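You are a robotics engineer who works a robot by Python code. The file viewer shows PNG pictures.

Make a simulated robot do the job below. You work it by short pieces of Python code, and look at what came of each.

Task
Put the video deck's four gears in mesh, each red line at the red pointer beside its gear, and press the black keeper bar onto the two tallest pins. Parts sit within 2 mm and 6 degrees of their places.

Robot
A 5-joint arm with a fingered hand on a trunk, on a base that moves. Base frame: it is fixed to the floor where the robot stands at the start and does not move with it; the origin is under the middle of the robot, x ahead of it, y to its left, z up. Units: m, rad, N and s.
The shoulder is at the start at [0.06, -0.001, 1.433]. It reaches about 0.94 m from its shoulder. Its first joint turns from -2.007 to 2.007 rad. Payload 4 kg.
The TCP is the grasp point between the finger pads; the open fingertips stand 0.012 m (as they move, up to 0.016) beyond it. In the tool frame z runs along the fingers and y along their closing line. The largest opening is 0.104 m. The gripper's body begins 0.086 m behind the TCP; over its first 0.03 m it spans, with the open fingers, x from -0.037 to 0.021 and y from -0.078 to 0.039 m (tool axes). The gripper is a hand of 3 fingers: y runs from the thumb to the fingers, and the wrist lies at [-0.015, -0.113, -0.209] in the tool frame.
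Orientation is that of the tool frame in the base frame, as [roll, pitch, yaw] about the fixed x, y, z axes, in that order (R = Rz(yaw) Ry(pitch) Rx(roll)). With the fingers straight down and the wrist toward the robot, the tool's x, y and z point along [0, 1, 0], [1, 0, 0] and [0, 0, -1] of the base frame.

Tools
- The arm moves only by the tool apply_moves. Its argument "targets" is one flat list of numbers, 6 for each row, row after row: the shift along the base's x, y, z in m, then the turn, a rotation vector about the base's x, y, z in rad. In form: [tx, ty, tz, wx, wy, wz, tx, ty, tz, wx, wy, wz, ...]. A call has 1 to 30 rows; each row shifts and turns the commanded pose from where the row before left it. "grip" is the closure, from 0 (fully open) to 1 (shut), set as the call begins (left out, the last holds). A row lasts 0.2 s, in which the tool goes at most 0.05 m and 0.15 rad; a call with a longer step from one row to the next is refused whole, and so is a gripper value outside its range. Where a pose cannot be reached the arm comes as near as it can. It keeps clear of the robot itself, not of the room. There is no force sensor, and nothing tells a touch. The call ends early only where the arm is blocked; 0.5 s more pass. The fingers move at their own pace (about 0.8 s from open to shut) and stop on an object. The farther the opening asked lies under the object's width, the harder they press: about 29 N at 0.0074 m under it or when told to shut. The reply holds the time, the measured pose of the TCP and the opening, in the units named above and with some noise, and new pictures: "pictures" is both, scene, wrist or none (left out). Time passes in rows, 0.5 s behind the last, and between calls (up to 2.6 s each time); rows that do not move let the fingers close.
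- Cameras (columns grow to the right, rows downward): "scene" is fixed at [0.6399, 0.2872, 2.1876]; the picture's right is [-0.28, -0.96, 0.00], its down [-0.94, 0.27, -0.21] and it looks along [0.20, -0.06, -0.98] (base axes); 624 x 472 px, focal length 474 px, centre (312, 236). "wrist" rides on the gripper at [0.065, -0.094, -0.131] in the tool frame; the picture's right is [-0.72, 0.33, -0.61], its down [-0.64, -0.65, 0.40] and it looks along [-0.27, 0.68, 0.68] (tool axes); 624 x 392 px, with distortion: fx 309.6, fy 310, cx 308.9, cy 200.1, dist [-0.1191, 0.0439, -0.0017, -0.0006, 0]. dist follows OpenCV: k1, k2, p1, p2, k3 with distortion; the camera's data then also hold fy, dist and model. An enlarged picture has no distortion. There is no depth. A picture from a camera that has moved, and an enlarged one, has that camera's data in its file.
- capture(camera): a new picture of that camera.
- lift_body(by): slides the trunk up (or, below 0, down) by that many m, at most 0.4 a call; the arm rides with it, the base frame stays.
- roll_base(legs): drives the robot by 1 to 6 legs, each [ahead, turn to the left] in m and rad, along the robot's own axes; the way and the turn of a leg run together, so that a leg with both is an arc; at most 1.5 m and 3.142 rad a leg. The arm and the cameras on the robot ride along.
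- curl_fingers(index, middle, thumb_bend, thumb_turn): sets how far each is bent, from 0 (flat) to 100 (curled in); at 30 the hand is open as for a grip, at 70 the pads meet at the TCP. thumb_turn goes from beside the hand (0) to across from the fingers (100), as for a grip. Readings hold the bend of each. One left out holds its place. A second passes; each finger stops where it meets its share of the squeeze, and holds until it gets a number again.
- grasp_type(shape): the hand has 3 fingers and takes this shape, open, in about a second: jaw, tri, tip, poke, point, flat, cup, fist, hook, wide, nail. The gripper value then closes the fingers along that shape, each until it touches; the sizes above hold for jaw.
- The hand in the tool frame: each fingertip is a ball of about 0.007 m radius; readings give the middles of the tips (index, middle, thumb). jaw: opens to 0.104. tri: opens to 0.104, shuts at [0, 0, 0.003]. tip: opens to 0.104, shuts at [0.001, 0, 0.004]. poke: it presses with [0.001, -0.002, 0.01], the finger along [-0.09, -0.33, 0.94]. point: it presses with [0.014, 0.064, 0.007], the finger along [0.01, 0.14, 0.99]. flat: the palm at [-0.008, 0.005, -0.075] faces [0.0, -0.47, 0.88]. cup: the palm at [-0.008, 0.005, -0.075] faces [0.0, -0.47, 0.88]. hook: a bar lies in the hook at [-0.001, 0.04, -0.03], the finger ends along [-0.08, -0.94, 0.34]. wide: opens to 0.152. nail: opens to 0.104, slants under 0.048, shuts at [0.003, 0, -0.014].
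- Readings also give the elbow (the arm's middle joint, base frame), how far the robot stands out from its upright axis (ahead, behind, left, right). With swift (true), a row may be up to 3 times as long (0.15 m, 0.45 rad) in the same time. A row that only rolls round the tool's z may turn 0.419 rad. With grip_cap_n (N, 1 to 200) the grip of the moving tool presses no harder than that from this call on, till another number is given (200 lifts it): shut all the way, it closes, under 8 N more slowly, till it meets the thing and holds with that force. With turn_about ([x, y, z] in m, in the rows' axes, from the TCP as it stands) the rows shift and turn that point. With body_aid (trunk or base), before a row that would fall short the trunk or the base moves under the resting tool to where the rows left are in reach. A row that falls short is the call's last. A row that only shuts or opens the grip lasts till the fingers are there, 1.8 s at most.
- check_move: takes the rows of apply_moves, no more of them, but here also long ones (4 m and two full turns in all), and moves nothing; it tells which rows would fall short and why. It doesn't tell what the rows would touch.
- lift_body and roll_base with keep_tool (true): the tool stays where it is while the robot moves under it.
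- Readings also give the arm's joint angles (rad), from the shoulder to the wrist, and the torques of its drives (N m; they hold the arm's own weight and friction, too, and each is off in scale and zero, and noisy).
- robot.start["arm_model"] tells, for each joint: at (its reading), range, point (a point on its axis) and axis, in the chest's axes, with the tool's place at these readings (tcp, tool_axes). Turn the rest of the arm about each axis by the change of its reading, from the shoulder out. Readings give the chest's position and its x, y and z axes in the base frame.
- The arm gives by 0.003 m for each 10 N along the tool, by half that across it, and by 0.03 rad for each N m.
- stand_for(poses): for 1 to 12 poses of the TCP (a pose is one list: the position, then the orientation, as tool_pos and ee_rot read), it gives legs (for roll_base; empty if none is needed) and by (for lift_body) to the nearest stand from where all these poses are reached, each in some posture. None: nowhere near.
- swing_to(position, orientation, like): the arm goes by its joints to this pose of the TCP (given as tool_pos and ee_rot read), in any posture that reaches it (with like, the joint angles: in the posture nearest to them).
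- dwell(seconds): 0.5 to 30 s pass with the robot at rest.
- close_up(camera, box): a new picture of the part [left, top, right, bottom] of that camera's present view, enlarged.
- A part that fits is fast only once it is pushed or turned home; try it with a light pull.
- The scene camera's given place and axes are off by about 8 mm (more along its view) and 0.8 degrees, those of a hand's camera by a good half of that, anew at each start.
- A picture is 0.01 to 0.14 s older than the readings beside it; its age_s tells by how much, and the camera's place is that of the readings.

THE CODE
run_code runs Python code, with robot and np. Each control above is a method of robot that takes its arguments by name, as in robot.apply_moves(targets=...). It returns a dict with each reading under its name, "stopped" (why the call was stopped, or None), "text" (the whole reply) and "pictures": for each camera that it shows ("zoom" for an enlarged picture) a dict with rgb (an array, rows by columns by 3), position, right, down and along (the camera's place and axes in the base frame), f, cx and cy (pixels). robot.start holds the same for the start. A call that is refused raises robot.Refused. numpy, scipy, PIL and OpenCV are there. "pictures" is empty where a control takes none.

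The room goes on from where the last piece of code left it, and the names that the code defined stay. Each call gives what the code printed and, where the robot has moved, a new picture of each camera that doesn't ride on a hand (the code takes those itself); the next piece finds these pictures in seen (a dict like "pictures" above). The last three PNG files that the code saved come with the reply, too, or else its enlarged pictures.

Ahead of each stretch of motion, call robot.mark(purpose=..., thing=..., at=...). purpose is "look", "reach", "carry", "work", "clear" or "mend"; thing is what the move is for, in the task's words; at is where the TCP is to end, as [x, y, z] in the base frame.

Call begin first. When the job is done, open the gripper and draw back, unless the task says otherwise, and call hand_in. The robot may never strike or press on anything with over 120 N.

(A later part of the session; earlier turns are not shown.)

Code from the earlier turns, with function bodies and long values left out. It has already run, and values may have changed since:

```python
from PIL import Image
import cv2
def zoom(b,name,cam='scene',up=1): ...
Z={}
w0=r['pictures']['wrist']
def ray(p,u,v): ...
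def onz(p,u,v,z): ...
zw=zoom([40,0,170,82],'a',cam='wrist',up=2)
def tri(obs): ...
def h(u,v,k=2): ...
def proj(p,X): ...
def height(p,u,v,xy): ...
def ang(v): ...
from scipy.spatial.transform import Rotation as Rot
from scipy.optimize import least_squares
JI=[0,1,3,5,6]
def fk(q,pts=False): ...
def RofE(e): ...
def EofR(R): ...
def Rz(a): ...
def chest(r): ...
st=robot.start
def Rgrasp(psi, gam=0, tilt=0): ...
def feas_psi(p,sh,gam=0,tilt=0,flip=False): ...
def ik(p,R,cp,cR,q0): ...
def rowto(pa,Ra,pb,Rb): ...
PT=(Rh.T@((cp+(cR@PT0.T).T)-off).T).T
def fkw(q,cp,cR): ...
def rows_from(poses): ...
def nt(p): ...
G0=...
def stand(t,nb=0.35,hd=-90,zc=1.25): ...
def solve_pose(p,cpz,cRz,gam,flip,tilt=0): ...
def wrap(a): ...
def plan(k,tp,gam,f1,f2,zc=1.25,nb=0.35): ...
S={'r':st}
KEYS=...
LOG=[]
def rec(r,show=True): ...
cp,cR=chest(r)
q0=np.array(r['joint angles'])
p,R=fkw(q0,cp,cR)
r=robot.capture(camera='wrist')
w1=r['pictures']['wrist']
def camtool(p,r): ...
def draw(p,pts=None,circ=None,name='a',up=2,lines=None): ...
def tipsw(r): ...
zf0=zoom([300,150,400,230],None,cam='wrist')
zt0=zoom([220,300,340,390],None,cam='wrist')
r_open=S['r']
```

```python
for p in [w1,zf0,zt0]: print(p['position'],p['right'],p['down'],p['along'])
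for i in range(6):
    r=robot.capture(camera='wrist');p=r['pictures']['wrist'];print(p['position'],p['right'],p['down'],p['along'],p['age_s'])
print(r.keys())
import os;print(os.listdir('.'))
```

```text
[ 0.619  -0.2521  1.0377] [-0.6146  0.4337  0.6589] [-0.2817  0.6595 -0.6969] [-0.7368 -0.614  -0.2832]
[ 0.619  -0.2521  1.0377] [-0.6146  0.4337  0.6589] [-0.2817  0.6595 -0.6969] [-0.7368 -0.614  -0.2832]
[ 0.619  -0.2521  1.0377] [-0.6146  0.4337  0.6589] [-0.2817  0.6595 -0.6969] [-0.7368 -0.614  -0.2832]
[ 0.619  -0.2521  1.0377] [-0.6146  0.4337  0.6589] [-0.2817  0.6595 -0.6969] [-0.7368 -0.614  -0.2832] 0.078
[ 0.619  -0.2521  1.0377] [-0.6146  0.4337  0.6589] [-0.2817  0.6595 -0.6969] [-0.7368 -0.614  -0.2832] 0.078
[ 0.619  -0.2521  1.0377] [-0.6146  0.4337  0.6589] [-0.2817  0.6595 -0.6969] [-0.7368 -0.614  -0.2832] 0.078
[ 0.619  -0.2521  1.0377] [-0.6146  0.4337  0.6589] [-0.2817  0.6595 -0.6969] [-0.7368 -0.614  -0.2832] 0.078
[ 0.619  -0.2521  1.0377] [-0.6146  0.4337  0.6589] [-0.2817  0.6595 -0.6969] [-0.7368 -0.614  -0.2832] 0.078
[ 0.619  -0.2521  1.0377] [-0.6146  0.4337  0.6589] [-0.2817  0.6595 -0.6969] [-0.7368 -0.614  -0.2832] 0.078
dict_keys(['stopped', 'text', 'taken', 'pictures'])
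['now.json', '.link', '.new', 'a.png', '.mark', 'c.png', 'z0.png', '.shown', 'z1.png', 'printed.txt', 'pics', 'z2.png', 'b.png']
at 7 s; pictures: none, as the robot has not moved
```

```python
def meas(r=None):
    r=r or S['r'];return np.array(r['tool_pos']),RofE(r['ee_rot'])
def resample(poses,dmax=0.045,amax=0.14,ease=True,nmin=1):
    P_=np.array([p for p,_ in poses]);Rs=Rot.from_matrix([R for _,R in poses])
    ds=np.maximum(np.linalg.norm(np.diff(P_,axis=0),axis=1)/dmax,(Rs[1:]*Rs[:-1].inv()).magnitude()/amax)+1e-9
    s_=np.r_[0,np.cumsum(ds)];Ltot=s_[-1]
    n=max(nmin,int(np.ceil(Ltot+(1.3 if ease and Ltot>2 else 0))))
    wts=np.ones(n)
    if ease and n>=4: wts[0]=0.55;wts[-1]=0.4;wts[-2]=0.8
    u=np.r_[0,np.cumsum(wts)]/wts.sum()*Ltot;u[-1]=Ltot
    from scipy.spatial.transform import Slerp
    Ri=Slerp(s_,Rs)(np.clip(u,0,Ltot)).as_matrix()
    Pi=np.stack([np.interp(u,s_,P_[:,k]) for k in range(3)],1)
    return list(zip(Pi,Ri))
def blend(poses,start):
    dp=start[0]-poses[0][0];dr=Rot.from_matrix(poses[0][1].T@start[1]).as_rotvec();n=len(poses)-1
    return [(p+dp*(1-i/n),R@Rot.from_rotvec(dr*(1-i/n)).as_matrix()) for i,(p,R) in enumerate(poses)]
def show_path(qs,cp,cR,step=20):
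    for q in qs[::step]:
        a,b,pts=fk(q,True);W=lambda x:np.r_[nt(cp+cR@x),(cp+cR@x)[2]].round(3)
        print('tcp',W(a),'wrist',W(pts[3]),'elbow',W(pts[2]),'cam',W(a+b@[0.065,-0.094,-0.131]),q[JI].round(2))
GAM=-5.4
cp,cR=chest(S['r']);q0=np.array(S['r']['joint angles'])
pt=np.r_[G0['white'][:2],0.81+0.07+0.17]
psi,Rt,qt,e=solve_pose(pt,cp,cR,GAM,True);print(psi,qt,e)
qs=[q0+(qt-q0)*x for x in np.linspace(0,1,201)]
show_path(qs,cp,cR)
poses=resample(blend([fkw(q,cp,cR) for q in qs],meas()),0.048,0.145);print(len(poses))
print(robot.check_move(targets=rows_from(poses[:31]))['text'])
```

```text
182.027980725412 [-1.51287661  1.12155238  0.          1.47066399  0.          1.20093759
  2.98565682] 0.0001236460779444086
tcp [ 0.513 -0.295  0.96 ] wrist [ 0.595 -0.112  1.089] elbow [ 0.476 -0.327  1.347] cam [ 0.639 -0.2    1.033] [ 0.56  1.7   2.3  -2.01  0.05]
tcp [ 0.572 -0.337  0.919] wrist [ 0.598 -0.16   1.076] elbow [ 0.538 -0.358  1.366] cam [ 0.663 -0.242  1.032] [ 0.35  1.65  2.22 -1.69  0.35]
tcp [ 0.64  -0.366  0.889] wrist [ 0.62  -0.211  1.069] elbow [ 0.606 -0.374  1.386] cam [ 0.697 -0.286  1.033] [ 0.14  1.59  2.14 -1.37  0.64]
tcp [ 0.714 -0.379  0.871] wrist [ 0.662 -0.258  1.069] elbow [ 0.676 -0.375  1.406] cam [ 0.744 -0.329  1.034] [-0.07  1.53  2.05 -1.05  0.93]
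tcp [ 0.791 -0.377  0.862] wrist [ 0.722 -0.295  1.076] elbow [ 0.745 -0.36   1.426] cam [ 0.805 -0.362  1.035] [-0.27  1.47  1.97 -0.73  1.23]
tcp [ 0.865 -0.357  0.864] wrist [ 0.799 -0.314  1.089] elbow [ 0.809 -0.331  1.446] cam [ 0.877 -0.377  1.037] [-0.48  1.41  1.89 -0.41  1.52]
tcp [ 0.934 -0.319  0.877] wrist [ 0.885 -0.311  1.11 ] elbow [ 0.864 -0.288  1.465] cam [ 0.954 -0.37   1.042] [-0.69  1.35  1.8  -0.08  1.81]
tcp [ 0.991 -0.266  0.9  ] wrist [ 0.974 -0.282  1.138] elbow [ 0.909 -0.234  1.485] cam [ 1.028 -0.337  1.054] [-0.89  1.3   1.72  0.24  2.11]
tcp [ 1.033 -0.2    0.936] wrist [ 1.058 -0.225  1.172] elbow [ 0.94  -0.172  1.505] cam [ 1.091 -0.281  1.079] [-1.1   1.24  1.64  0.56  2.4 ]
tcp [ 1.056 -0.126  0.986] wrist [ 1.127 -0.143  1.213] elbow [ 0.956 -0.106  1.524] cam [ 1.137 -0.205  1.118] [-1.31  1.18  1.55  0.88  2.69]
tcp [ 1.061 -0.049  1.05 ] wrist [ 1.175 -0.04   1.26 ] elbow [ 0.957 -0.039  1.543] cam [ 1.164 -0.114  1.174] [-1.51  1.12  1.47  1.2   2.99]
21
every row is in reach
fingertips at the last pose, as now bent (base frame): [[0.995, -0.145, 1.046], [0.993, -0.128, 1.047], [1.112, -0.135, 1.048]]
at 7 s; pictures: scene
```

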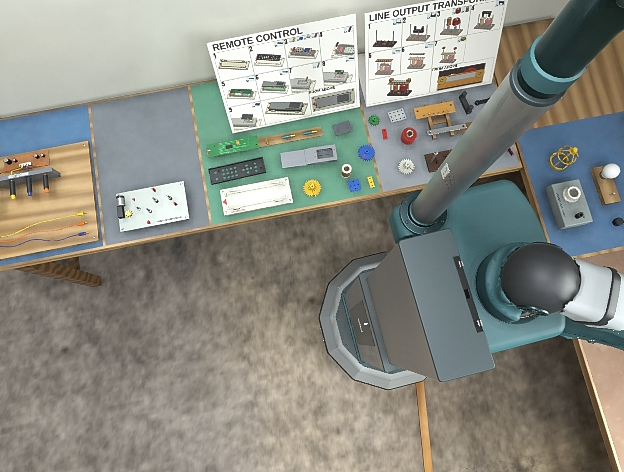

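```python
def path_q(q0,q1,n=100,arch=0.0,zfun=None):
    def feat(q):
        a,b,pts=fk(q,True);az=-q[0];u=np.array([np.cos(az),np.sin(az)])
        return np.array([(a[:2]-PT[1][:2])@u,a[2]])
    f0,f1=feat(q0),feat(q1);s0=q0[1]+q0[3]+q0[5];s1=q1[1]+q1[3]+q1[5]
    out=[];x=np.array([q0[1],q0[3]])
    for t in np.linspace(0,1,n+1):
        q=q0+(q1-q0)*t;sm=s0+(s1-s0)*t;ft=f0+(f1-f0)*t;ft[1]+=arch*np.sin(np.pi*t)
        if zfun is not None: ft[1]=f0[1]+(f1[1]-f0[1])*zfun(t)+arch*np.sin(np.pi*t)
        def mk(x):
            qq=q.copy();qq[1],qq[3]=x;qq[5]=sm-x[0]-x[1];return qq
        x=least_squares(lambda x:feat(mk(x))-ft,x).x;out.append(mk(x))
    return out
qs=path_q(q0,qt);show_path(qs,cp,cR,10)
print(np.min(qs,0).round(2),np.max(qs,0).round(2))
poses=resample(blend([fkw(q,cp,cR) for q in qs],meas()),0.048,0.145);print(len(poses))
c=robot.check_move(targets=rows_from(poses[:31]));print(c['text'])
VIEWS=[]
def go(poses,show=True,**kw):
    r=None
    for i in range(0,len(poses)-1,30):
        r=rec(robot.apply_moves(targets=rows_from(poses[i:i+31]),**kw),False)
        if r['stopped']: print('STOPPED',r['text']);break
    S['cmd']=poses[-1]
    if show:
        p,R=meas(r);print('t',r['t'],'pos',p,'err mm',((p-poses[-1][0])*1e3).round(1),'rot err deg',np.degrees(Rot.from_matrix(R@poses[-1][1].T).as_rotvec()).round(2),'w',r['width'])
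        print('  q',r['joint angles'],'tq',r['joint torques'],'tips',r['fingertips'],r['bend'])
    return r
def wpic(name='a',up=2):
    p=robot.capture(camera='wrist')['pictures']['wrist'];VIEWS.append((p,LOG[-1]))
    if name: Image.fromarray(p['rgb']).resize((624*up,392*up),Image.BICUBIC).save(name+'.png')
    return p
VIEWS+= [(w0,st),(w1,r_open)]
if 'every row' in c['text']:
    r=go(poses,grip=0.68);w2=wpic('a');print(camtool(w2,r))
```

```text
tcp [ 0.513 -0.295  0.96 ] wrist [ 0.595 -0.112  1.089] elbow [ 0.476 -0.327  1.347] cam [ 0.639 -0.2    1.033] [ 0.56  1.7   2.3  -2.01  0.05]
tcp [ 0.574 -0.331  0.969] wrist [ 0.6   -0.153  1.126] elbow [ 0.536 -0.363  1.408] cam [ 0.665 -0.236  1.082] [ 0.35  1.52  2.38 -1.73  0.35]
tcp [ 0.641 -0.352  0.978] wrist [ 0.621 -0.197  1.158] elbow [ 0.606 -0.375  1.467] cam [ 0.698 -0.272  1.122] [ 0.14  1.35  2.42 -1.41  0.64]
tcp [ 0.711 -0.358  0.987] wrist [ 0.659 -0.236  1.186] elbow [ 0.674 -0.364  1.518] cam [ 0.741 -0.307  1.151] [-0.07  1.2   2.42 -1.08  0.93]
tcp [ 0.781 -0.348  0.996] wrist [ 0.713 -0.266  1.209] elbow [ 0.737 -0.336  1.558] cam [ 0.795 -0.333  1.169] [-0.27  1.07  2.38 -0.74  1.23]
tcp [ 0.847 -0.325  1.005] wrist [ 0.78  -0.283  1.23 ] elbow [ 0.789 -0.298  1.586] cam [ 0.859 -0.346  1.177] [-0.48  0.98  2.31 -0.4   1.52]
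tcp [ 0.907 -0.29   1.014] wrist [ 0.858 -0.282  1.247] elbow [ 0.834 -0.255  1.602] cam [ 0.927 -0.34   1.179] [-0.69  0.93  2.21 -0.07  1.81]
tcp [ 0.96  -0.243  1.023] wrist [ 0.943 -0.259  1.26 ] elbow [ 0.872 -0.208  1.606] cam [ 0.997 -0.315  1.177] [-0.89  0.92  2.08  0.26  2.11]
tcp [ 1.004 -0.187  1.032] wrist [ 1.029 -0.212  1.268] elbow [ 0.907 -0.157  1.598] cam [ 1.062 -0.268  1.175] [-1.1   0.94  1.92  0.57  2.4 ]
tcp [ 1.039 -0.122  1.041] wrist [ 1.109 -0.139  1.268] elbow [ 0.936 -0.102  1.578] cam [ 1.119 -0.201  1.173] [-1.31  1.01  1.72  0.89  2.69]
tcp [ 1.061 -0.049  1.05 ] wrist [ 1.175 -0.04   1.26 ] elbow [ 0.957 -0.039  1.543] cam [ 1.164 -0.114  1.174] [-1.51  1.12  1.47  1.2   2.99]
[-1.51  0.92  0.    1.47  0.   -2.01  0.05] [0.56 1.7  0.   2.42 0.   1.2  2.99]
20
every row is in reach
fingertips at the last pose, as now bent (base frame): [[0.995, -0.145, 1.046], [0.993, -0.128, 1.047], [1.112, -0.135, 1.048]]
t 11.5 pos [ 1.0508 -0.1358  1.0479] err mm [-2.8  1.2 -2.1] rot err deg [-0.1   0.02 -0.05] w 0.0351
  q [-1.517, 1.129, 0.0, 1.475, 0.0, 1.187, 2.991] tq [0.53, -27.99, 0.33, -3.79, -0.09, 0.56, -0.04] tips [[0.0054, 0.024, 0.0038], [-0.011, 0.0226, 0.0036], [-0.0004, -0.0251, 0.0027]] [57.0, 58.0, 56.0, 100.0]
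(array([ 0.06438948, -0.09255279, -0.13120791]), array([[-0.71950622, -0.64044716, -0.26837606],
       [ 0.32618125, -0.65303905,  0.68347131],
       [-0.61295872,  0.4041825 ,  0.67890417]]))
at 12 s; pictures: scene, a.png
```

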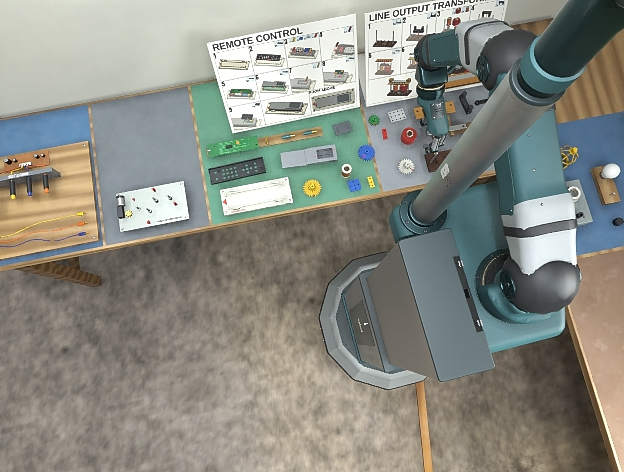

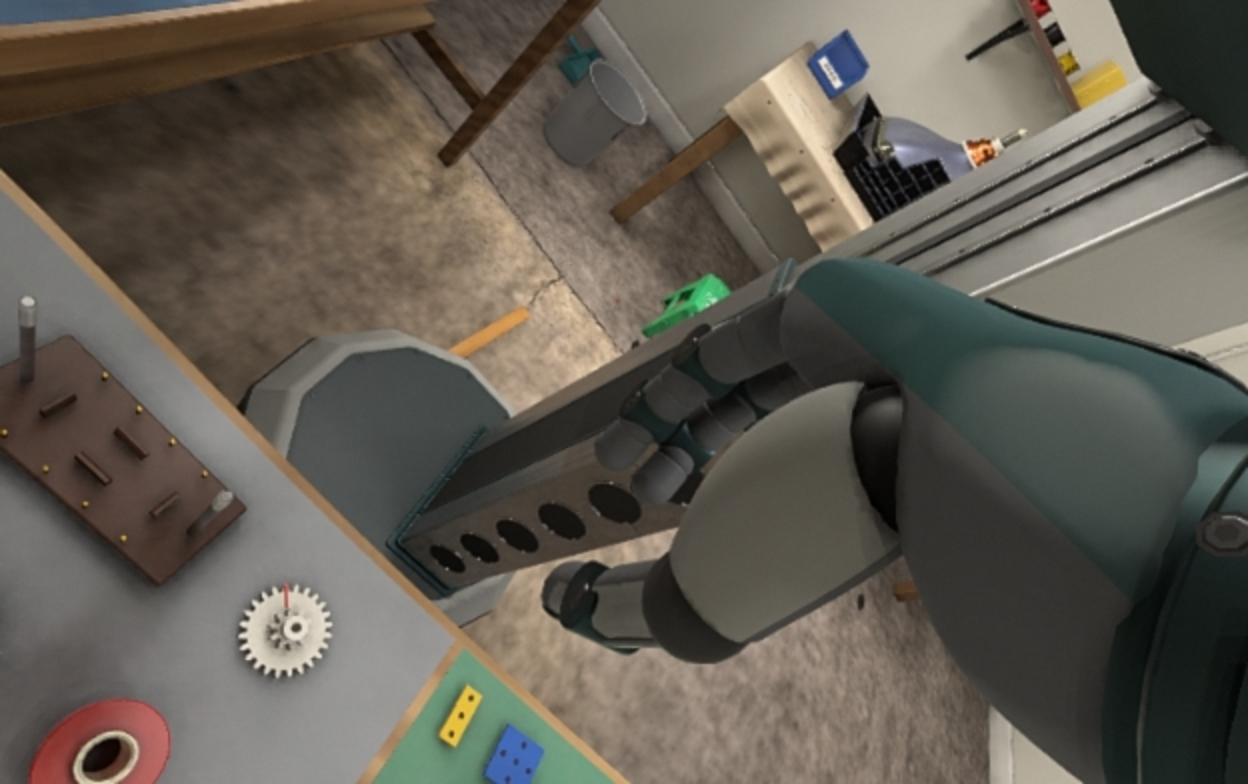

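```python
r2=S['r']
zA=zoom([92,282,196,347],'a',cam='wrist')
Image.open('a.png').resize((1248,784),Image.BICUBIC).save('a.png')
zF2=zoom([240,190,400,335],None,cam='wrist');draw(zF2,circ=[(X,0.007) for X in tipsw(r2)],name='b')
zS2=zoom([410,120,462,160],None);draw(zS2,circ=[(X,0.007) for X in tipsw(r2)],name='c')
print(zA['rgb'].shape,zF2['rgb'].shape)
zA2=zoom([0,130,150,300],None,cam='wrist');zA3=zoom([150,290,310,392],None,cam='wrist')
```

```text
(388, 624, 3) (388, 624, 3)
at 12 s; pictures: a.png, b.png, c.png
```

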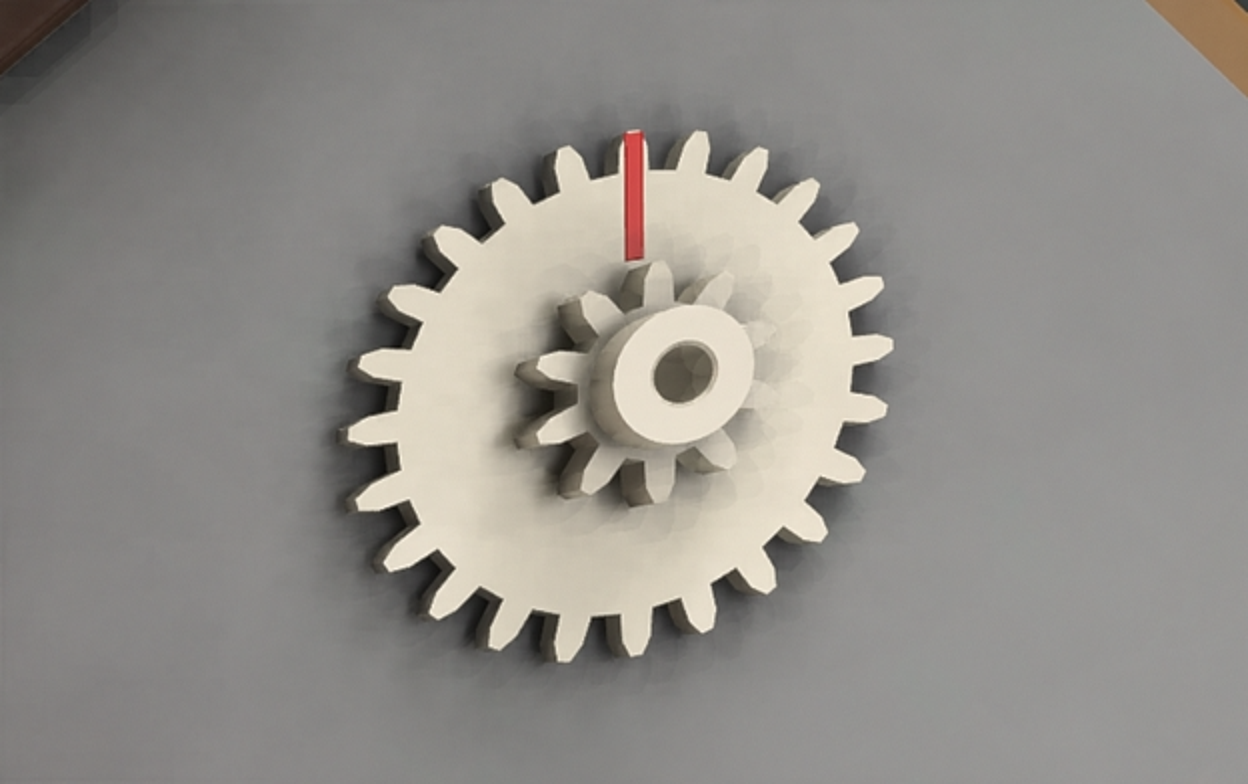

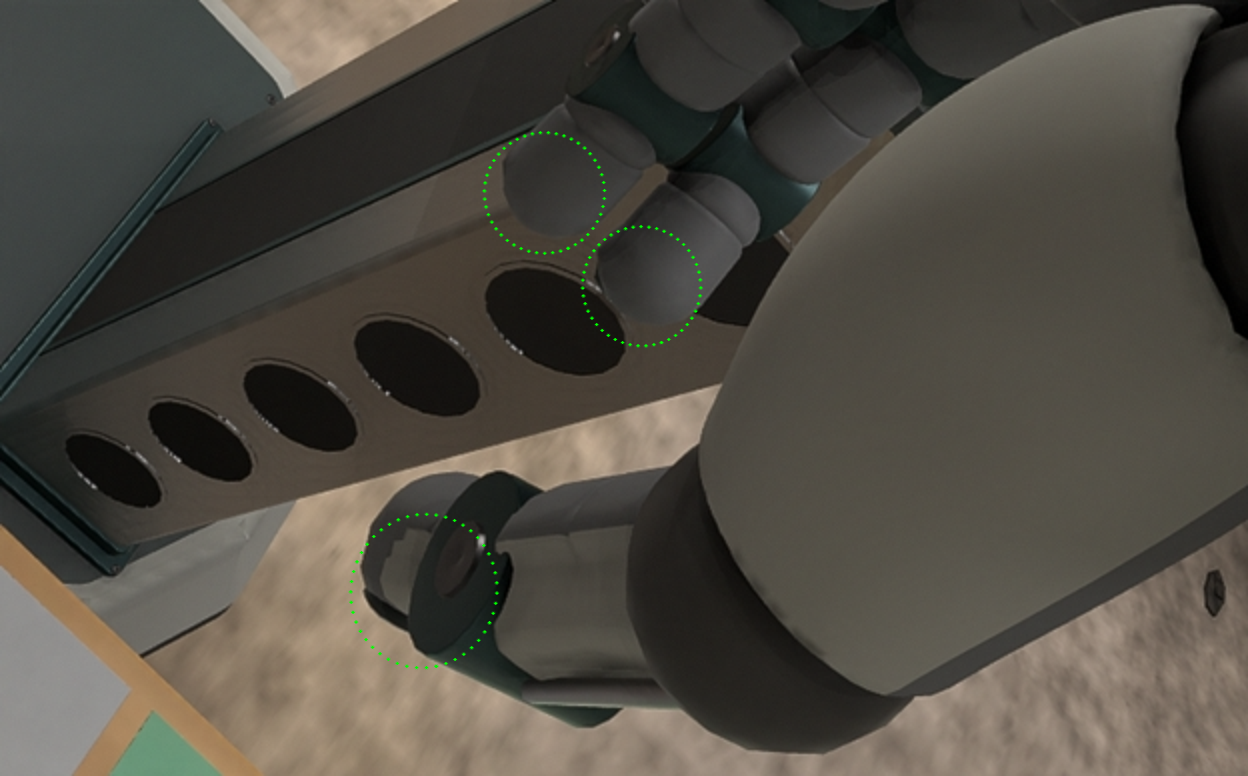

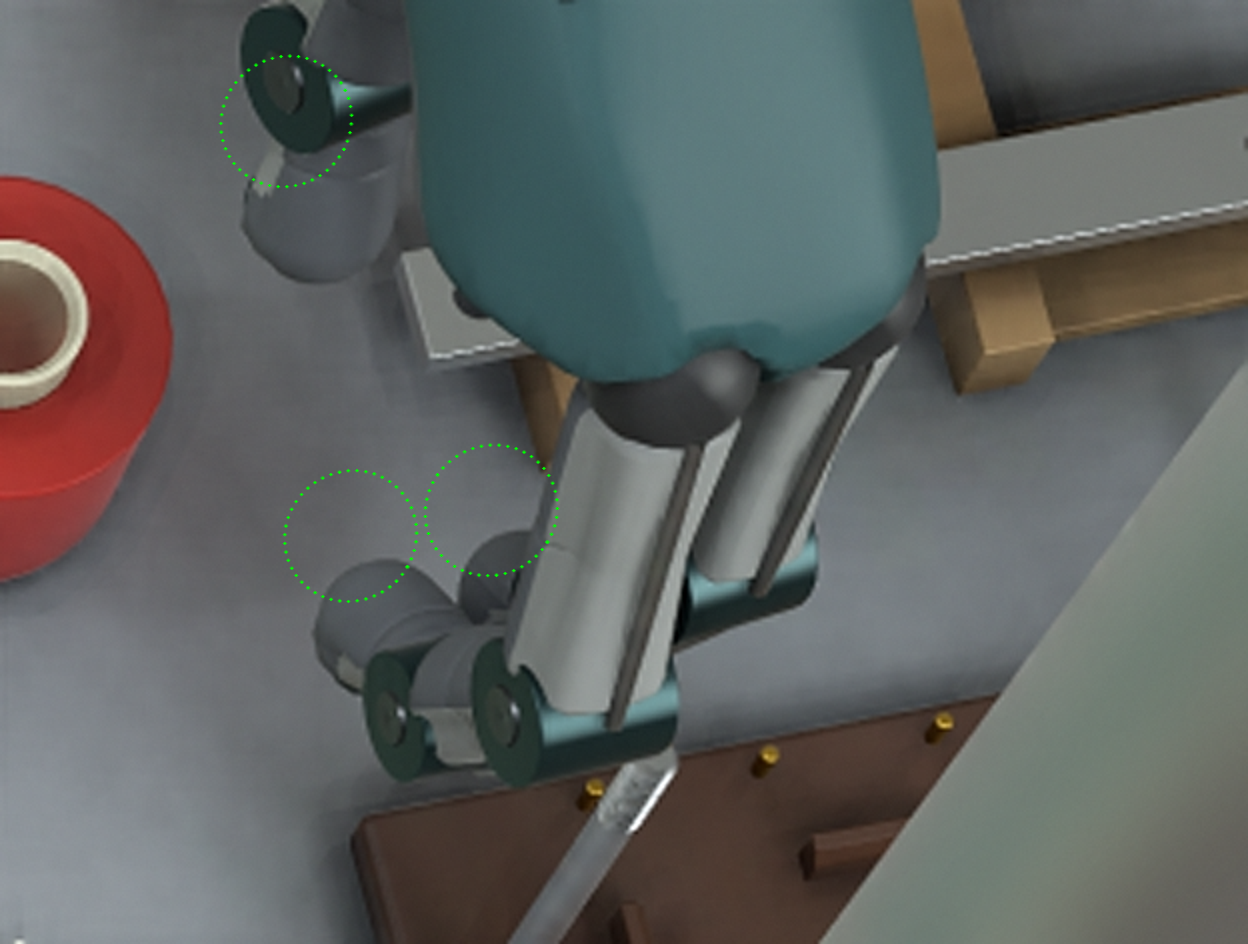

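```python
print(tri([(zA,*h(685,372)),(Z['white'],*h(672,460))]))
print(tri([(zA,*h(685,372)),(zw,*h(853,480))]))
print('rod',tri([(w2,*h(223,498)),(Z['gw'],*h(1148,586))]))
robot.mark(purpose='reach',thing='white gear',at=[1.048,-0.139,0.81])
r=rec(robot.lift_body(by=-0.17));r3=r
w3=wpic('a');print(camtool(w3,r))
```

```text
(array([ 1.05902885, -0.13871659,  0.79906903]), [np.float64(0.0026650743153724863), np.float64(0.002665074315372318)])
(array([ 1.06296058, -0.13857462,  0.80824568]), [np.float64(1.709690180840586e-05), np.float64(1.709690180851687e-05)])
rod (array([ 1.05059373, -0.21416283,  0.86711198]), [np.float64(0.00241603695799877), np.float64(0.0024160369579988676)])
  t 14.1
  tool_pos [1.05, -0.1374, 0.8791]
  ee_rot [-3.138, 0.092, -1.535]
  width 0.0351
  bend [57.0, 58.0, 56.0, 100.0]
  fingertips [[0.0054, 0.024, 0.0038], [-0.011, 0.0226, 0.0036], [-0.0004, -0.0251, 0.0027]]
  joint angles [-1.515, 1.122, 0.0, 1.48, 0.0, 1.187, 2.99]
  joint torques [0.39, -26.79, -0.01, -4.4, -0.09, 0.68, -0.01]
  robot x, y, heading [0.635, -0.0292, -1.603]
  chest position [0.6319, -0.0304, 1.2608]
  chest axes [[-0.0305, -0.9995, 0.0], [0.9995, -0.0305, -0.0003], [0.0003, 0.0, 1.0]]
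  stands out [0.286, 0.286, 0.591, 0.326]
  stopped None
(array([ 0.06453562, -0.09429991, -0.13184999]), array([[-0.72043223, -0.64042495, -0.26616541],
       [ 0.32734873, -0.65231485,  0.68365438],
       [-0.61147463,  0.40528621,  0.67948487]]))
at 14 s; pictures: scene, a.png
```

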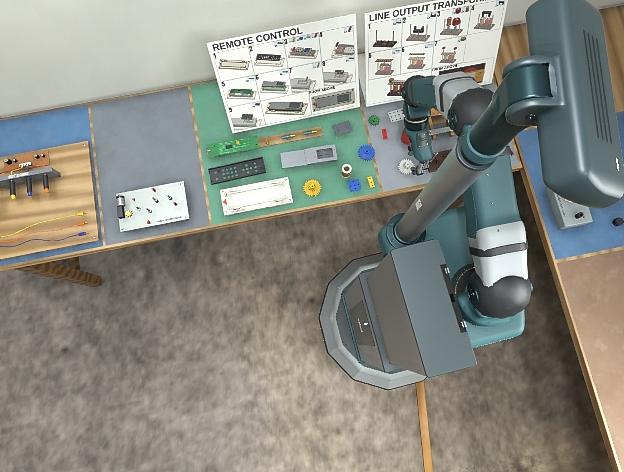

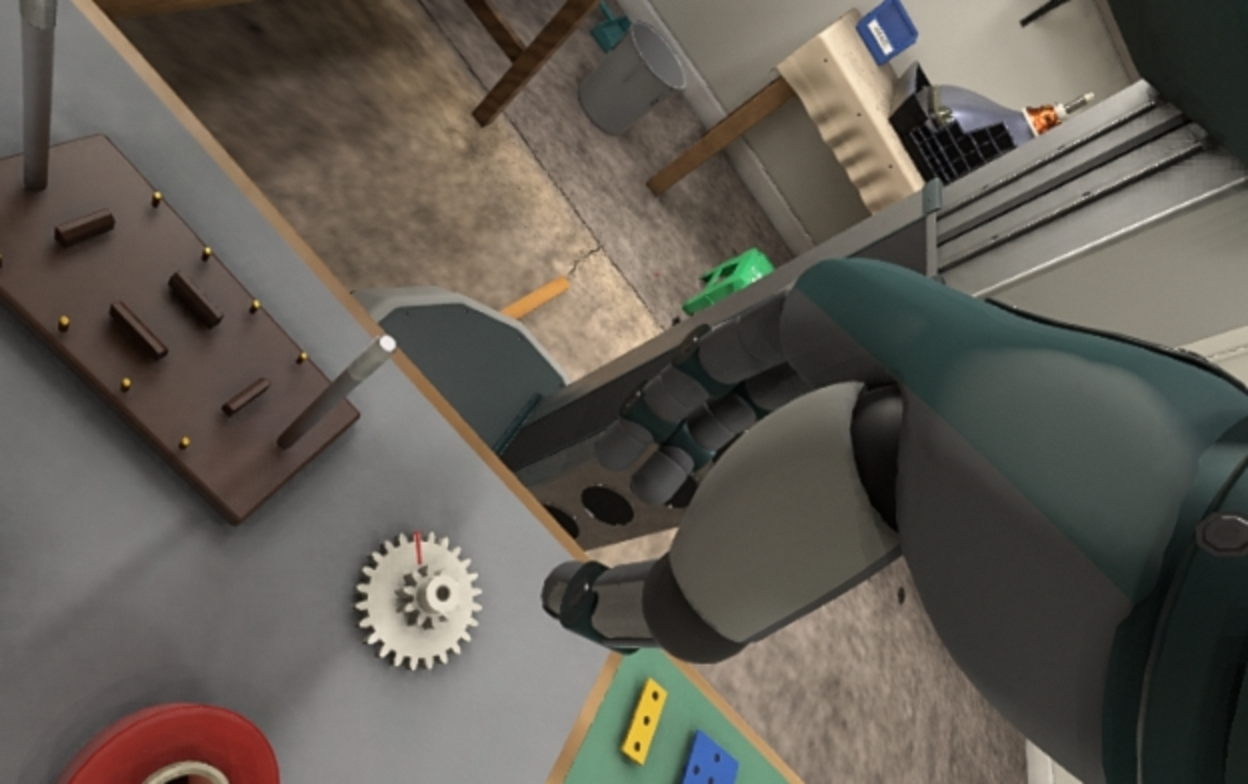

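```python
zB=zoom([158,267,262,332],'a',cam='wrist',up=2)
zS3=zoom([392,138,444,178],None);draw(zS3,circ=[(X,0.007) for X in tipsw(r3)],name='c')
zB2=zoom([0,60,200,270],None,cam='wrist');zB3=zoom([250,310,390,392],None,cam='wrist')
from scipy.ndimage import map_coordinates,gaussian_filter
GE={'white':(24,10),'yel':(27,11),'blue':(26,0),'green':(17,0)}
GP=dict(m=0.00197,add=1.0,ded=1.25,wr=0.0015,wp=0.00135,wt=0.0006,th=0.005,th2=0.0065,hub=0.010,rh=0.0067,ri=0.0029)
def gear_edges(k,g=None,small=True):
    """model edge samples in the gear frame (z=0 underside, +x red line): points, tangents, tag"""
    g=g or GP;N,n2=GE[k];pts=[];tan=[];tag=[]
    def seg(a,b,fs,t):
        a=np.array(a);b=np.array(b)
        for f in fs: pts.append(a+(b-a)*f);tan.append((b-a)/np.linalg.norm(b-a));tag.append(t)
    def wheel(N,z,t,skip0,root=True):
        rp=N*g['m']/2;ra=rp+g['add']*g['m'];rf=rp-g['ded']*g['m']
        for i in range(N):
            Rr=Rz(360*i/N);F=lambda x,y:Rr@[x,y,z]
            if not(skip0 and i==0):
                for sg in(1,-1):
                    seg(F(rf,sg*g['wr']),F(rp,sg*g['wp']),[0.4,0.75],t)
                    seg(F(rp,sg*g['wp']),F(ra,sg*g['wt']),[0.3,0.7],t)
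                seg(F(ra,-g['wt']),F(ra,g['wt']),[0.5],t)
            if root:
                R2=Rz(360*(i+.5)/N);seg(R2@[rf,-0.001,z],R2@[rf,0.001,z],[0.25,0.75],t)
    wheel(N,g['th'],0,True)
    zt=g['th']+(g['th2'] if n2 else 0)
    if n2 and small: wheel(n2,zt,1,False,False)
    for rad,t in((g['rh'],2),(g['ri'],3)):
        for a in np.linspace(0,2*np.pi,36,endpoint=False):
            pts.append([rad*np.cos(a),rad*np.sin(a),zt+g['hub']]);tan.append([-np.sin(a),np.cos(a),0]);tag.append(t)
    return np.array(pts),np.array(tan),np.array(tag)
def gimg(p,sig=0.8):
    if '_g' not in p: p['_g']=np.stack([gaussian_filter(np.sqrt(p['rgb'][:,:,c].astype(float)+4)*16,sig) for c in range(3)],-1)
    return p['_g']
def search(p,X,T,rng,thr=2.0,cam=None,mask=None):
    c=cam or p
    uv=proj(c,X);t=proj(c,X+T*1e-4)-uv;t/=np.linalg.norm(t,axis=1)[:,None];n=np.c_[-t[:,1],t[:,0]]
    offs=np.arange(-rng-1,rng+1.01,0.25);G=gimg(p)
    prof=0
    for dt in(-1,0,1):
        q=uv[:,None,:]+offs[None,:,None]*n[:,None,:]+dt*t[:,None,:]
        prof=prof+np.stack([map_coordinates(G[:,:,ch],[q[...,1],q[...,0]],order=1,mode='nearest') for ch in range(3)],-1)/3
    gr=np.linalg.norm(prof[:,4:]-prof[:,:-4],axis=2)/np.sqrt(3);o=offs[2:-2]
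    sc=gr*np.exp(-0.5*(o/(rng*0.9))**2)
    loc=np.zeros_like(gr,bool);loc[:,1:-1]=(gr[:,1:-1]>=gr[:,:-2])&(gr[:,1:-1]>=gr[:,2:])
    i=np.argmax(sc*loc,1);i=np.clip(i,3,len(o)-4);ar=np.arange(len(X))
    a,b,c_=gr[ar,i-2],gr[ar,i],gr[ar,i+2];den=a-2*b+c_
    d=o[i]+np.clip(np.where(den<-1e-9,0.5*(a-c_)/np.minimum(den,-1e-9),0),-1,1)*0.5
    H,W=G.shape[:2]
    ok=(b>thr)&(np.abs(d)<rng)&(uv[:,0]>2)&(uv[:,0]<W-3)&(uv[:,1]>2)&(uv[:,1]<H-3)
    if mask is not None: ok&=mask(uv)
    return uv+d[:,None]*n,n,ok,b
def posem(x): return np.array(x[:3]),Rot.from_rotvec([x[4],x[5],0]).as_matrix()@Rz(np.degrees(x[3]))
def overlay(p,X,name='a',up=2,cam=None,ok=None):
    im=np.array(Image.fromarray(p['rgb']).resize((p['rgb'].shape[1]*up,p['rgb'].shape[0]*up),Image.BICUBIC))
    for i,uv in enumerate(proj(cam or p,X)):
        if np.all(np.abs(uv)<5000): cv2.circle(im,tuple(int(round(((x+0.5)*up-0.5)*16)) for x in uv),22,(255,0,255) if ok is None or ok[i] else (0,200,255),-1,cv2.LINE_AA,4)
    Image.fromarray(im).save(name+'.png')
print(tri([(zA,*h(685,372)),(w3,*h(443,593))]))
```

```text
(array([ 1.05890138, -0.13502952,  0.79020739]), [np.float64(7.40568651099658e-05), np.float64(7.405686510998667e-05)])
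at 14 s; pictures: a.png, c.png
```

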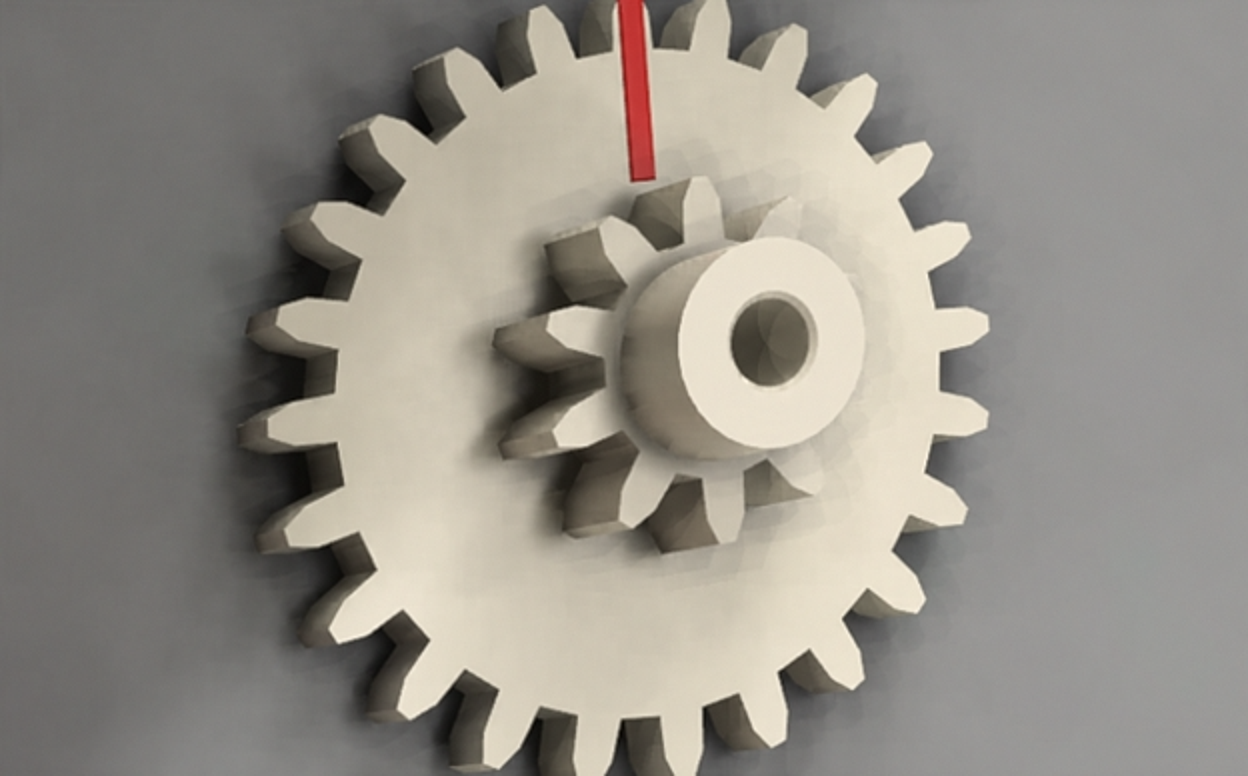

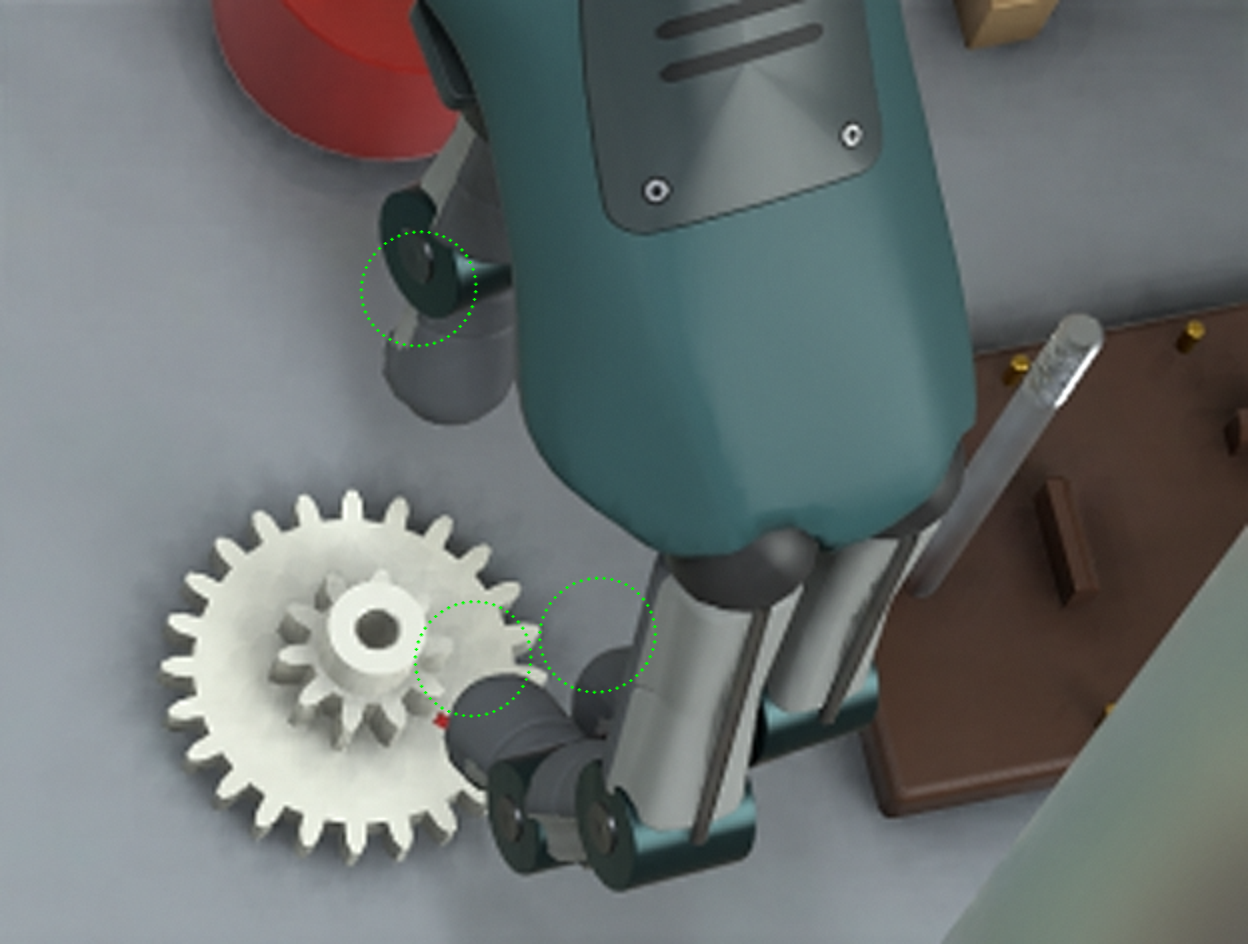

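```python
def init_from(p,k,hubuv,reduv,z0):
    """rough pose from hub-top centre and red-line tip pixels at an assumed underside height"""
    ht=GP['th']+GP['hub']+(GP['th2'] if GE[k][1] else 0)
    a=onz(p,*hubuv,z0+ht);b=onz(p,*reduv,z0+GP['th'])
    return np.array([a[0],a[1],z0,np.radians(ang(b-a)),0,0])
def fit_gear(p,k,x0,free=(0,1,2,3,4,5),rngs=(10,6,4,2.5,2),cam=None,mask=None,thr=2.5,gfree=(),g=None,small=True):
    x=np.array(x0,float);g=dict(g or GP);c=cam or p;free=list(free)
    for rg in rngs:
        X,T,tag=gear_edges(k,g,small);t,R=posem(x)
        uv,n,ok,b=search(p,t+X@R.T,T@R.T,rg,thr,c,mask)
        def f(v):
            xx=x.copy();xx[free]=v[:len(free)];gg=g;XX=X
            if gfree:
                gg=dict(g)
                for nm,val in zip(gfree,v[len(free):]): gg[nm]=val
                XX=gear_edges(k,gg,small)[0]
            t,R=posem(xx);return ((proj(c,t+XX@R.T)-uv)*n).sum(1)[ok]
        v0=np.r_[x[free],[g[nm] for nm in gfree]]
        sc=np.r_[np.array([1e-3,1e-3,1e-3,.03,.03,.03])[free],[0.1 if nm in('add','ded') else 1e-4 for nm in gfree]]
        r=least_squares(f,v0,loss='cauchy',f_scale=max(0.4,rg/5),x_scale=sc)
        x[free]=r.x[:len(free)]
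        for nm,val in zip(gfree,r.x[len(free):]): g[nm]=val
    res=f(r.x);t,R=posem(x);X=gear_edges(k,g,small)[0]
    inl=np.zeros(len(X),bool);inl[np.where(ok)[0][np.abs(res)<1]]=True
    return x,dict(g=g,X=t+X@R.T,ok=inl,med=np.median(np.abs(res)),n=inl.sum(),uv=uv,nrm=n,Xl=X)
GP['m']=0.002
zB=zoom([153,257,267,342],None,cam='wrist')
xa=init_from(zA,'white',h(685,372),h(633,131),0.77)
xa,ia=fit_gear(zA,'white',xa,free=(0,1,2,3));print(xa,ia['med'],ia['n'])
xa,ia=fit_gear(zA,'white',xa,rngs=(3,2,2),gfree=('ded','wr','wp','wt','rh','ri','th2','hub'));print(xa,ia['med'],ia['n'],ia['g'])
overlay(zA,ia['X'],'a',ok=ia['ok'])
xb,ib=fit_gear(zB,'white',xa,free=(0,1,2,3),g=ia['g']);print(xb,ib['med'],ib['n'])
xb,ib=fit_gear(zB,'white',xb,rngs=(3,2,2),gfree=('ded','wr','wp','wt','rh','ri','th2','hub'),g=ia['g']);print(xb,ib['med'],ib['n'],ib['g'])
overlay(zB,ib['X'],'b',ok=ib['ok'])
xs=init_from(Z['white'],'white',h(672,460),h(862,640),0.77)
xs,is_=fit_gear(Z['white'],'white',xs,free=(0,1,2,3),g=ib['g']);print(xs,is_['med'],is_['n'])
overlay(Z['white'],is_['X'],'c',ok=is_['ok'])
```

```text
[ 1.05986222 -0.13640551  0.77440414 -2.40167966  0.          0.        ] 0.25691597846151554 307
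[ 1.05896923 -0.13568486  0.77040456 -2.40083679 -0.00305327  0.00504466] 0.12141856525915275 397 {'m': 0.002, 'add': 1.0, 'ded': np.float64(1.1223142188784072), 'wr': np.float64(0.0014792392417011981), 'wp': np.float64(0.0014202194736909696), 'wt': np.float64(0.0006133370453523027), 'th': 0.005, 'th2': np.float64(0.008210827248464342), 'hub': np.float64(0.007858562589104728), 'rh': np.float64(0.006590249920997495), 'ri': np.float64(0.002750351461492324)}
[ 1.06044739 -0.13609472  0.77266079 -2.40068624 -0.00305327  0.00504466] 0.20455360292052077 378
[ 1.06056704 -0.13623845  0.7729755  -2.39979793 -0.0090738   0.00352196] 0.14269074966143147 379 {'m': 0.002, 'add': 1.0, 'ded': np.float64(1.1262227601745045), 'wr': np.float64(0.0014732394022098567), 'wp': np.float64(0.0014243549410817085), 'wt': np.float64(0.0006128644650080161), 'th': 0.005, 'th2': np.float64(0.008147230799091021), 'hub': np.float64(0.007763878583414), 'rh': np.float64(0.006603169719989595), 'ri': np.float64(0.0027323003115440926)}
[ 1.06631277 -0.14990266  0.7480938  -2.40399808  0.          0.        ] 0.2718607701136851 386
at 14 s; pictures: a.png, b.png, c.png
```

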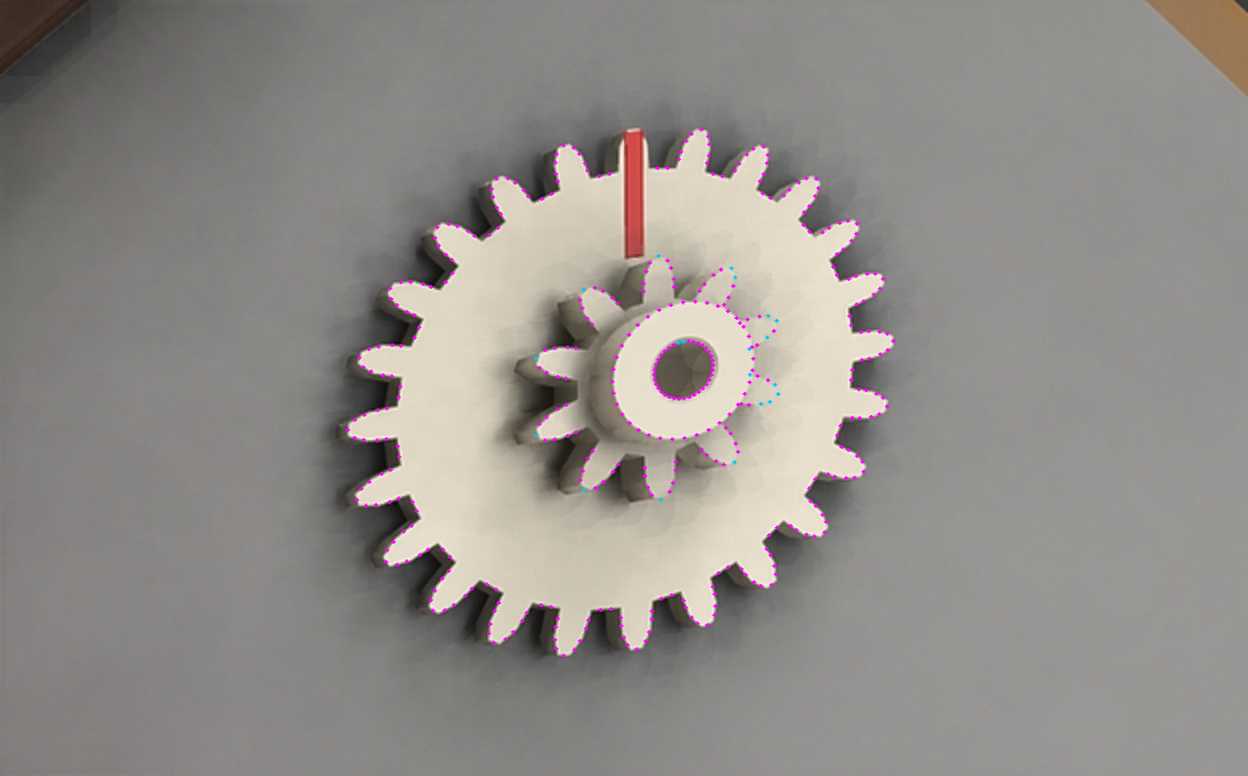

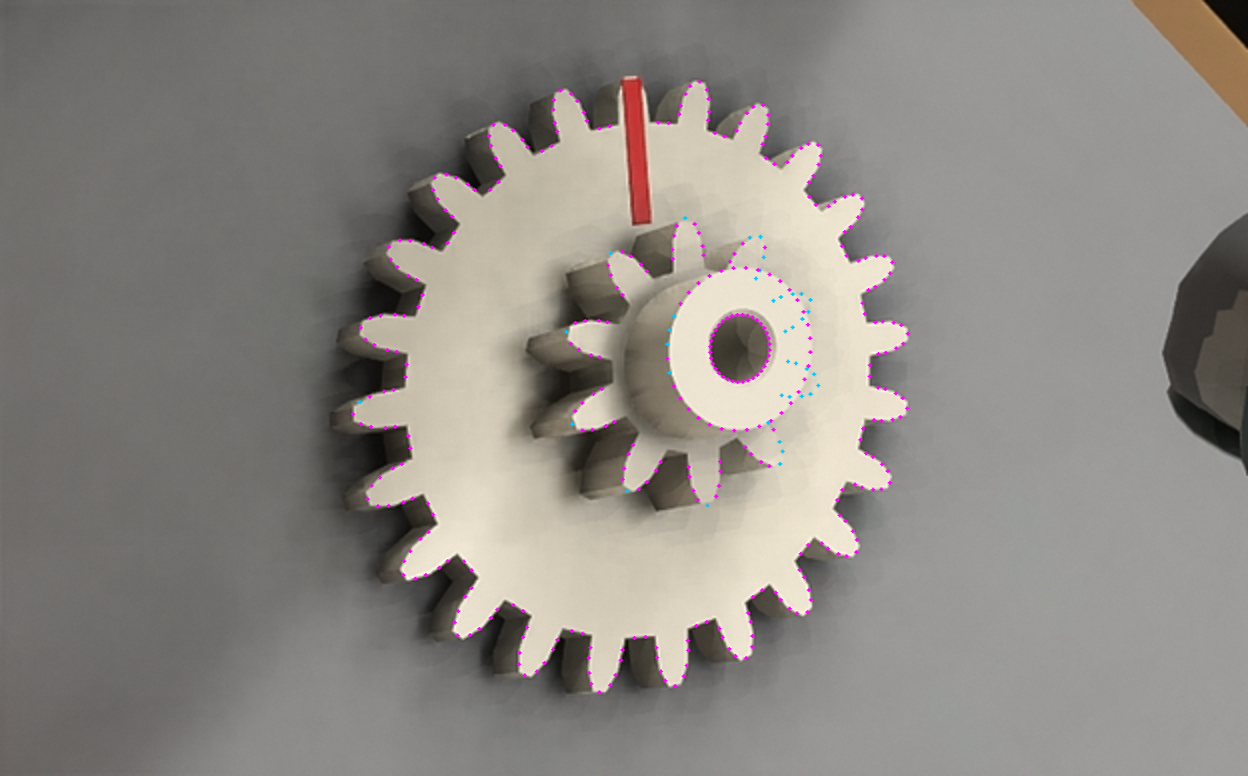

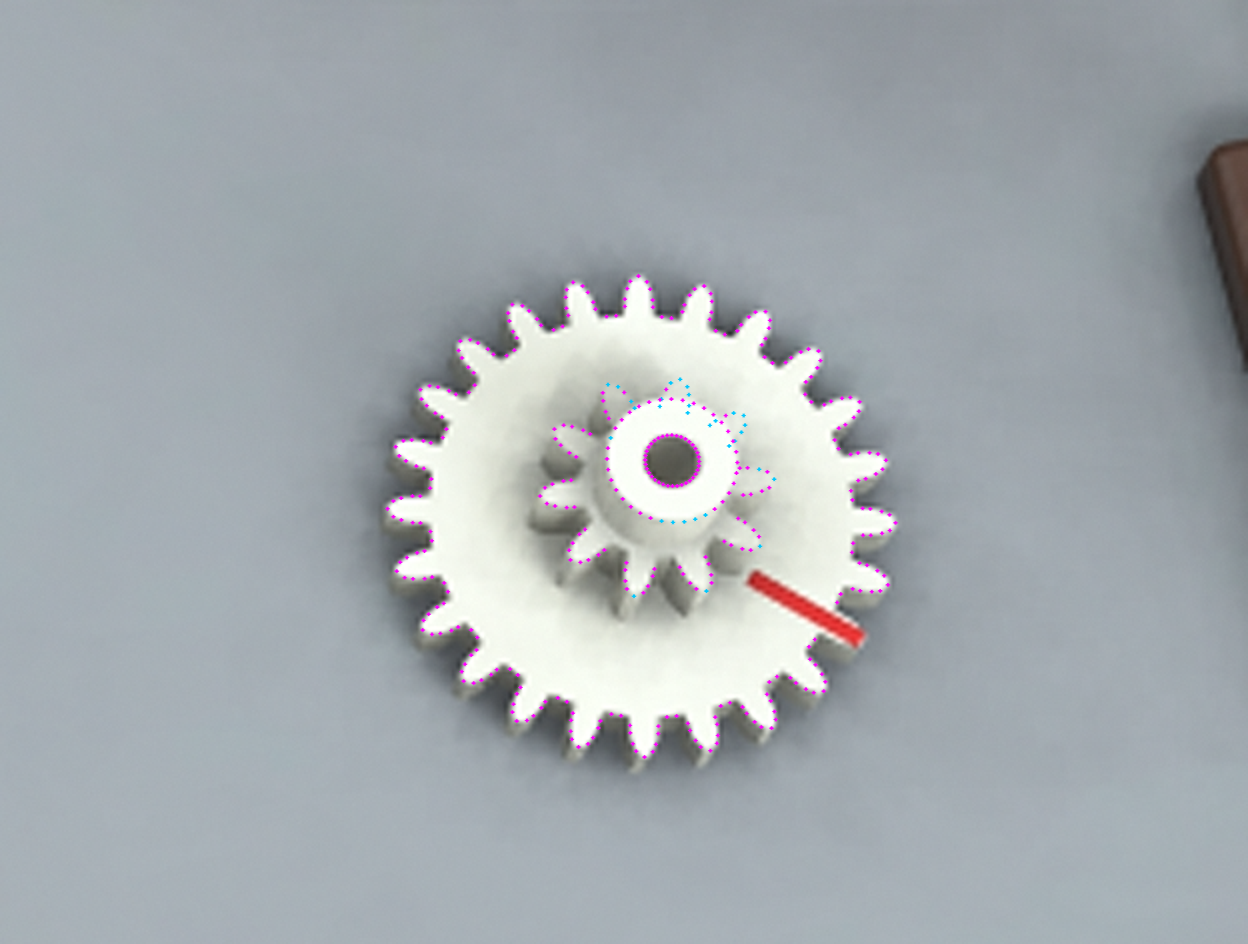

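```python
g0=dict(ib['g']);g0['add']=0.9;g0['ded']=1.2
xb,ib=fit_gear(zB,'white',xb,rngs=(3,2,2,1.5),gfree=('add','ded','wr','wp','wt','rh','ri','th2','hub'),g=g0);print(xb,ib['med'],ib['n'],{k:round(float(v),5) for k,v in ib['g'].items()})
xa,ia=fit_gear(zA,'white',xa,rngs=(3,2,2,1.5),gfree=('add','ded','wr','wp','wt','rh','ri','th2','hub'),g=ib['g']);print(xa,ia['med'],ia['n'],{k:round(float(v),5) for k,v in ia['g'].items()})
zF3=zoom([285,200,365,260],'a',cam='wrist',up=2)
zT3=zoom([255,268,335,328],'b',cam='wrist',up=2)
zS3b=zoom([400,146,440,176],'c',up=2)
```

```text
[ 1.06183605 -0.13733533  0.77632533 -2.39979643 -0.00904772  0.00362022] 0.07755100927880552 385 {'m': 0.002, 'add': 0.79953, 'ded': 1.28724, 'wr': 0.0015, 'wp': 0.00134, 'wt': 0.00056, 'th': 0.005, 'th2': 0.008, 'hub': 0.00768, 'rh': 0.00651, 'ri': 0.00269}
[ 1.0603394  -0.13683652  0.77666733 -2.40079487 -0.00298396  0.00544183] 0.07371240256096892 403 {'m': 0.002, 'add': 0.78622, 'ded': 1.29437, 'wr': 0.00151, 'wp': 0.00133, 'wt': 0.00056, 'th': 0.005, 'th2': 0.00804, 'hub': 0.0078, 'rh': 0.00649, 'ri': 0.0027}
at 14 s; pictures: a.png, b.png, c.png
```

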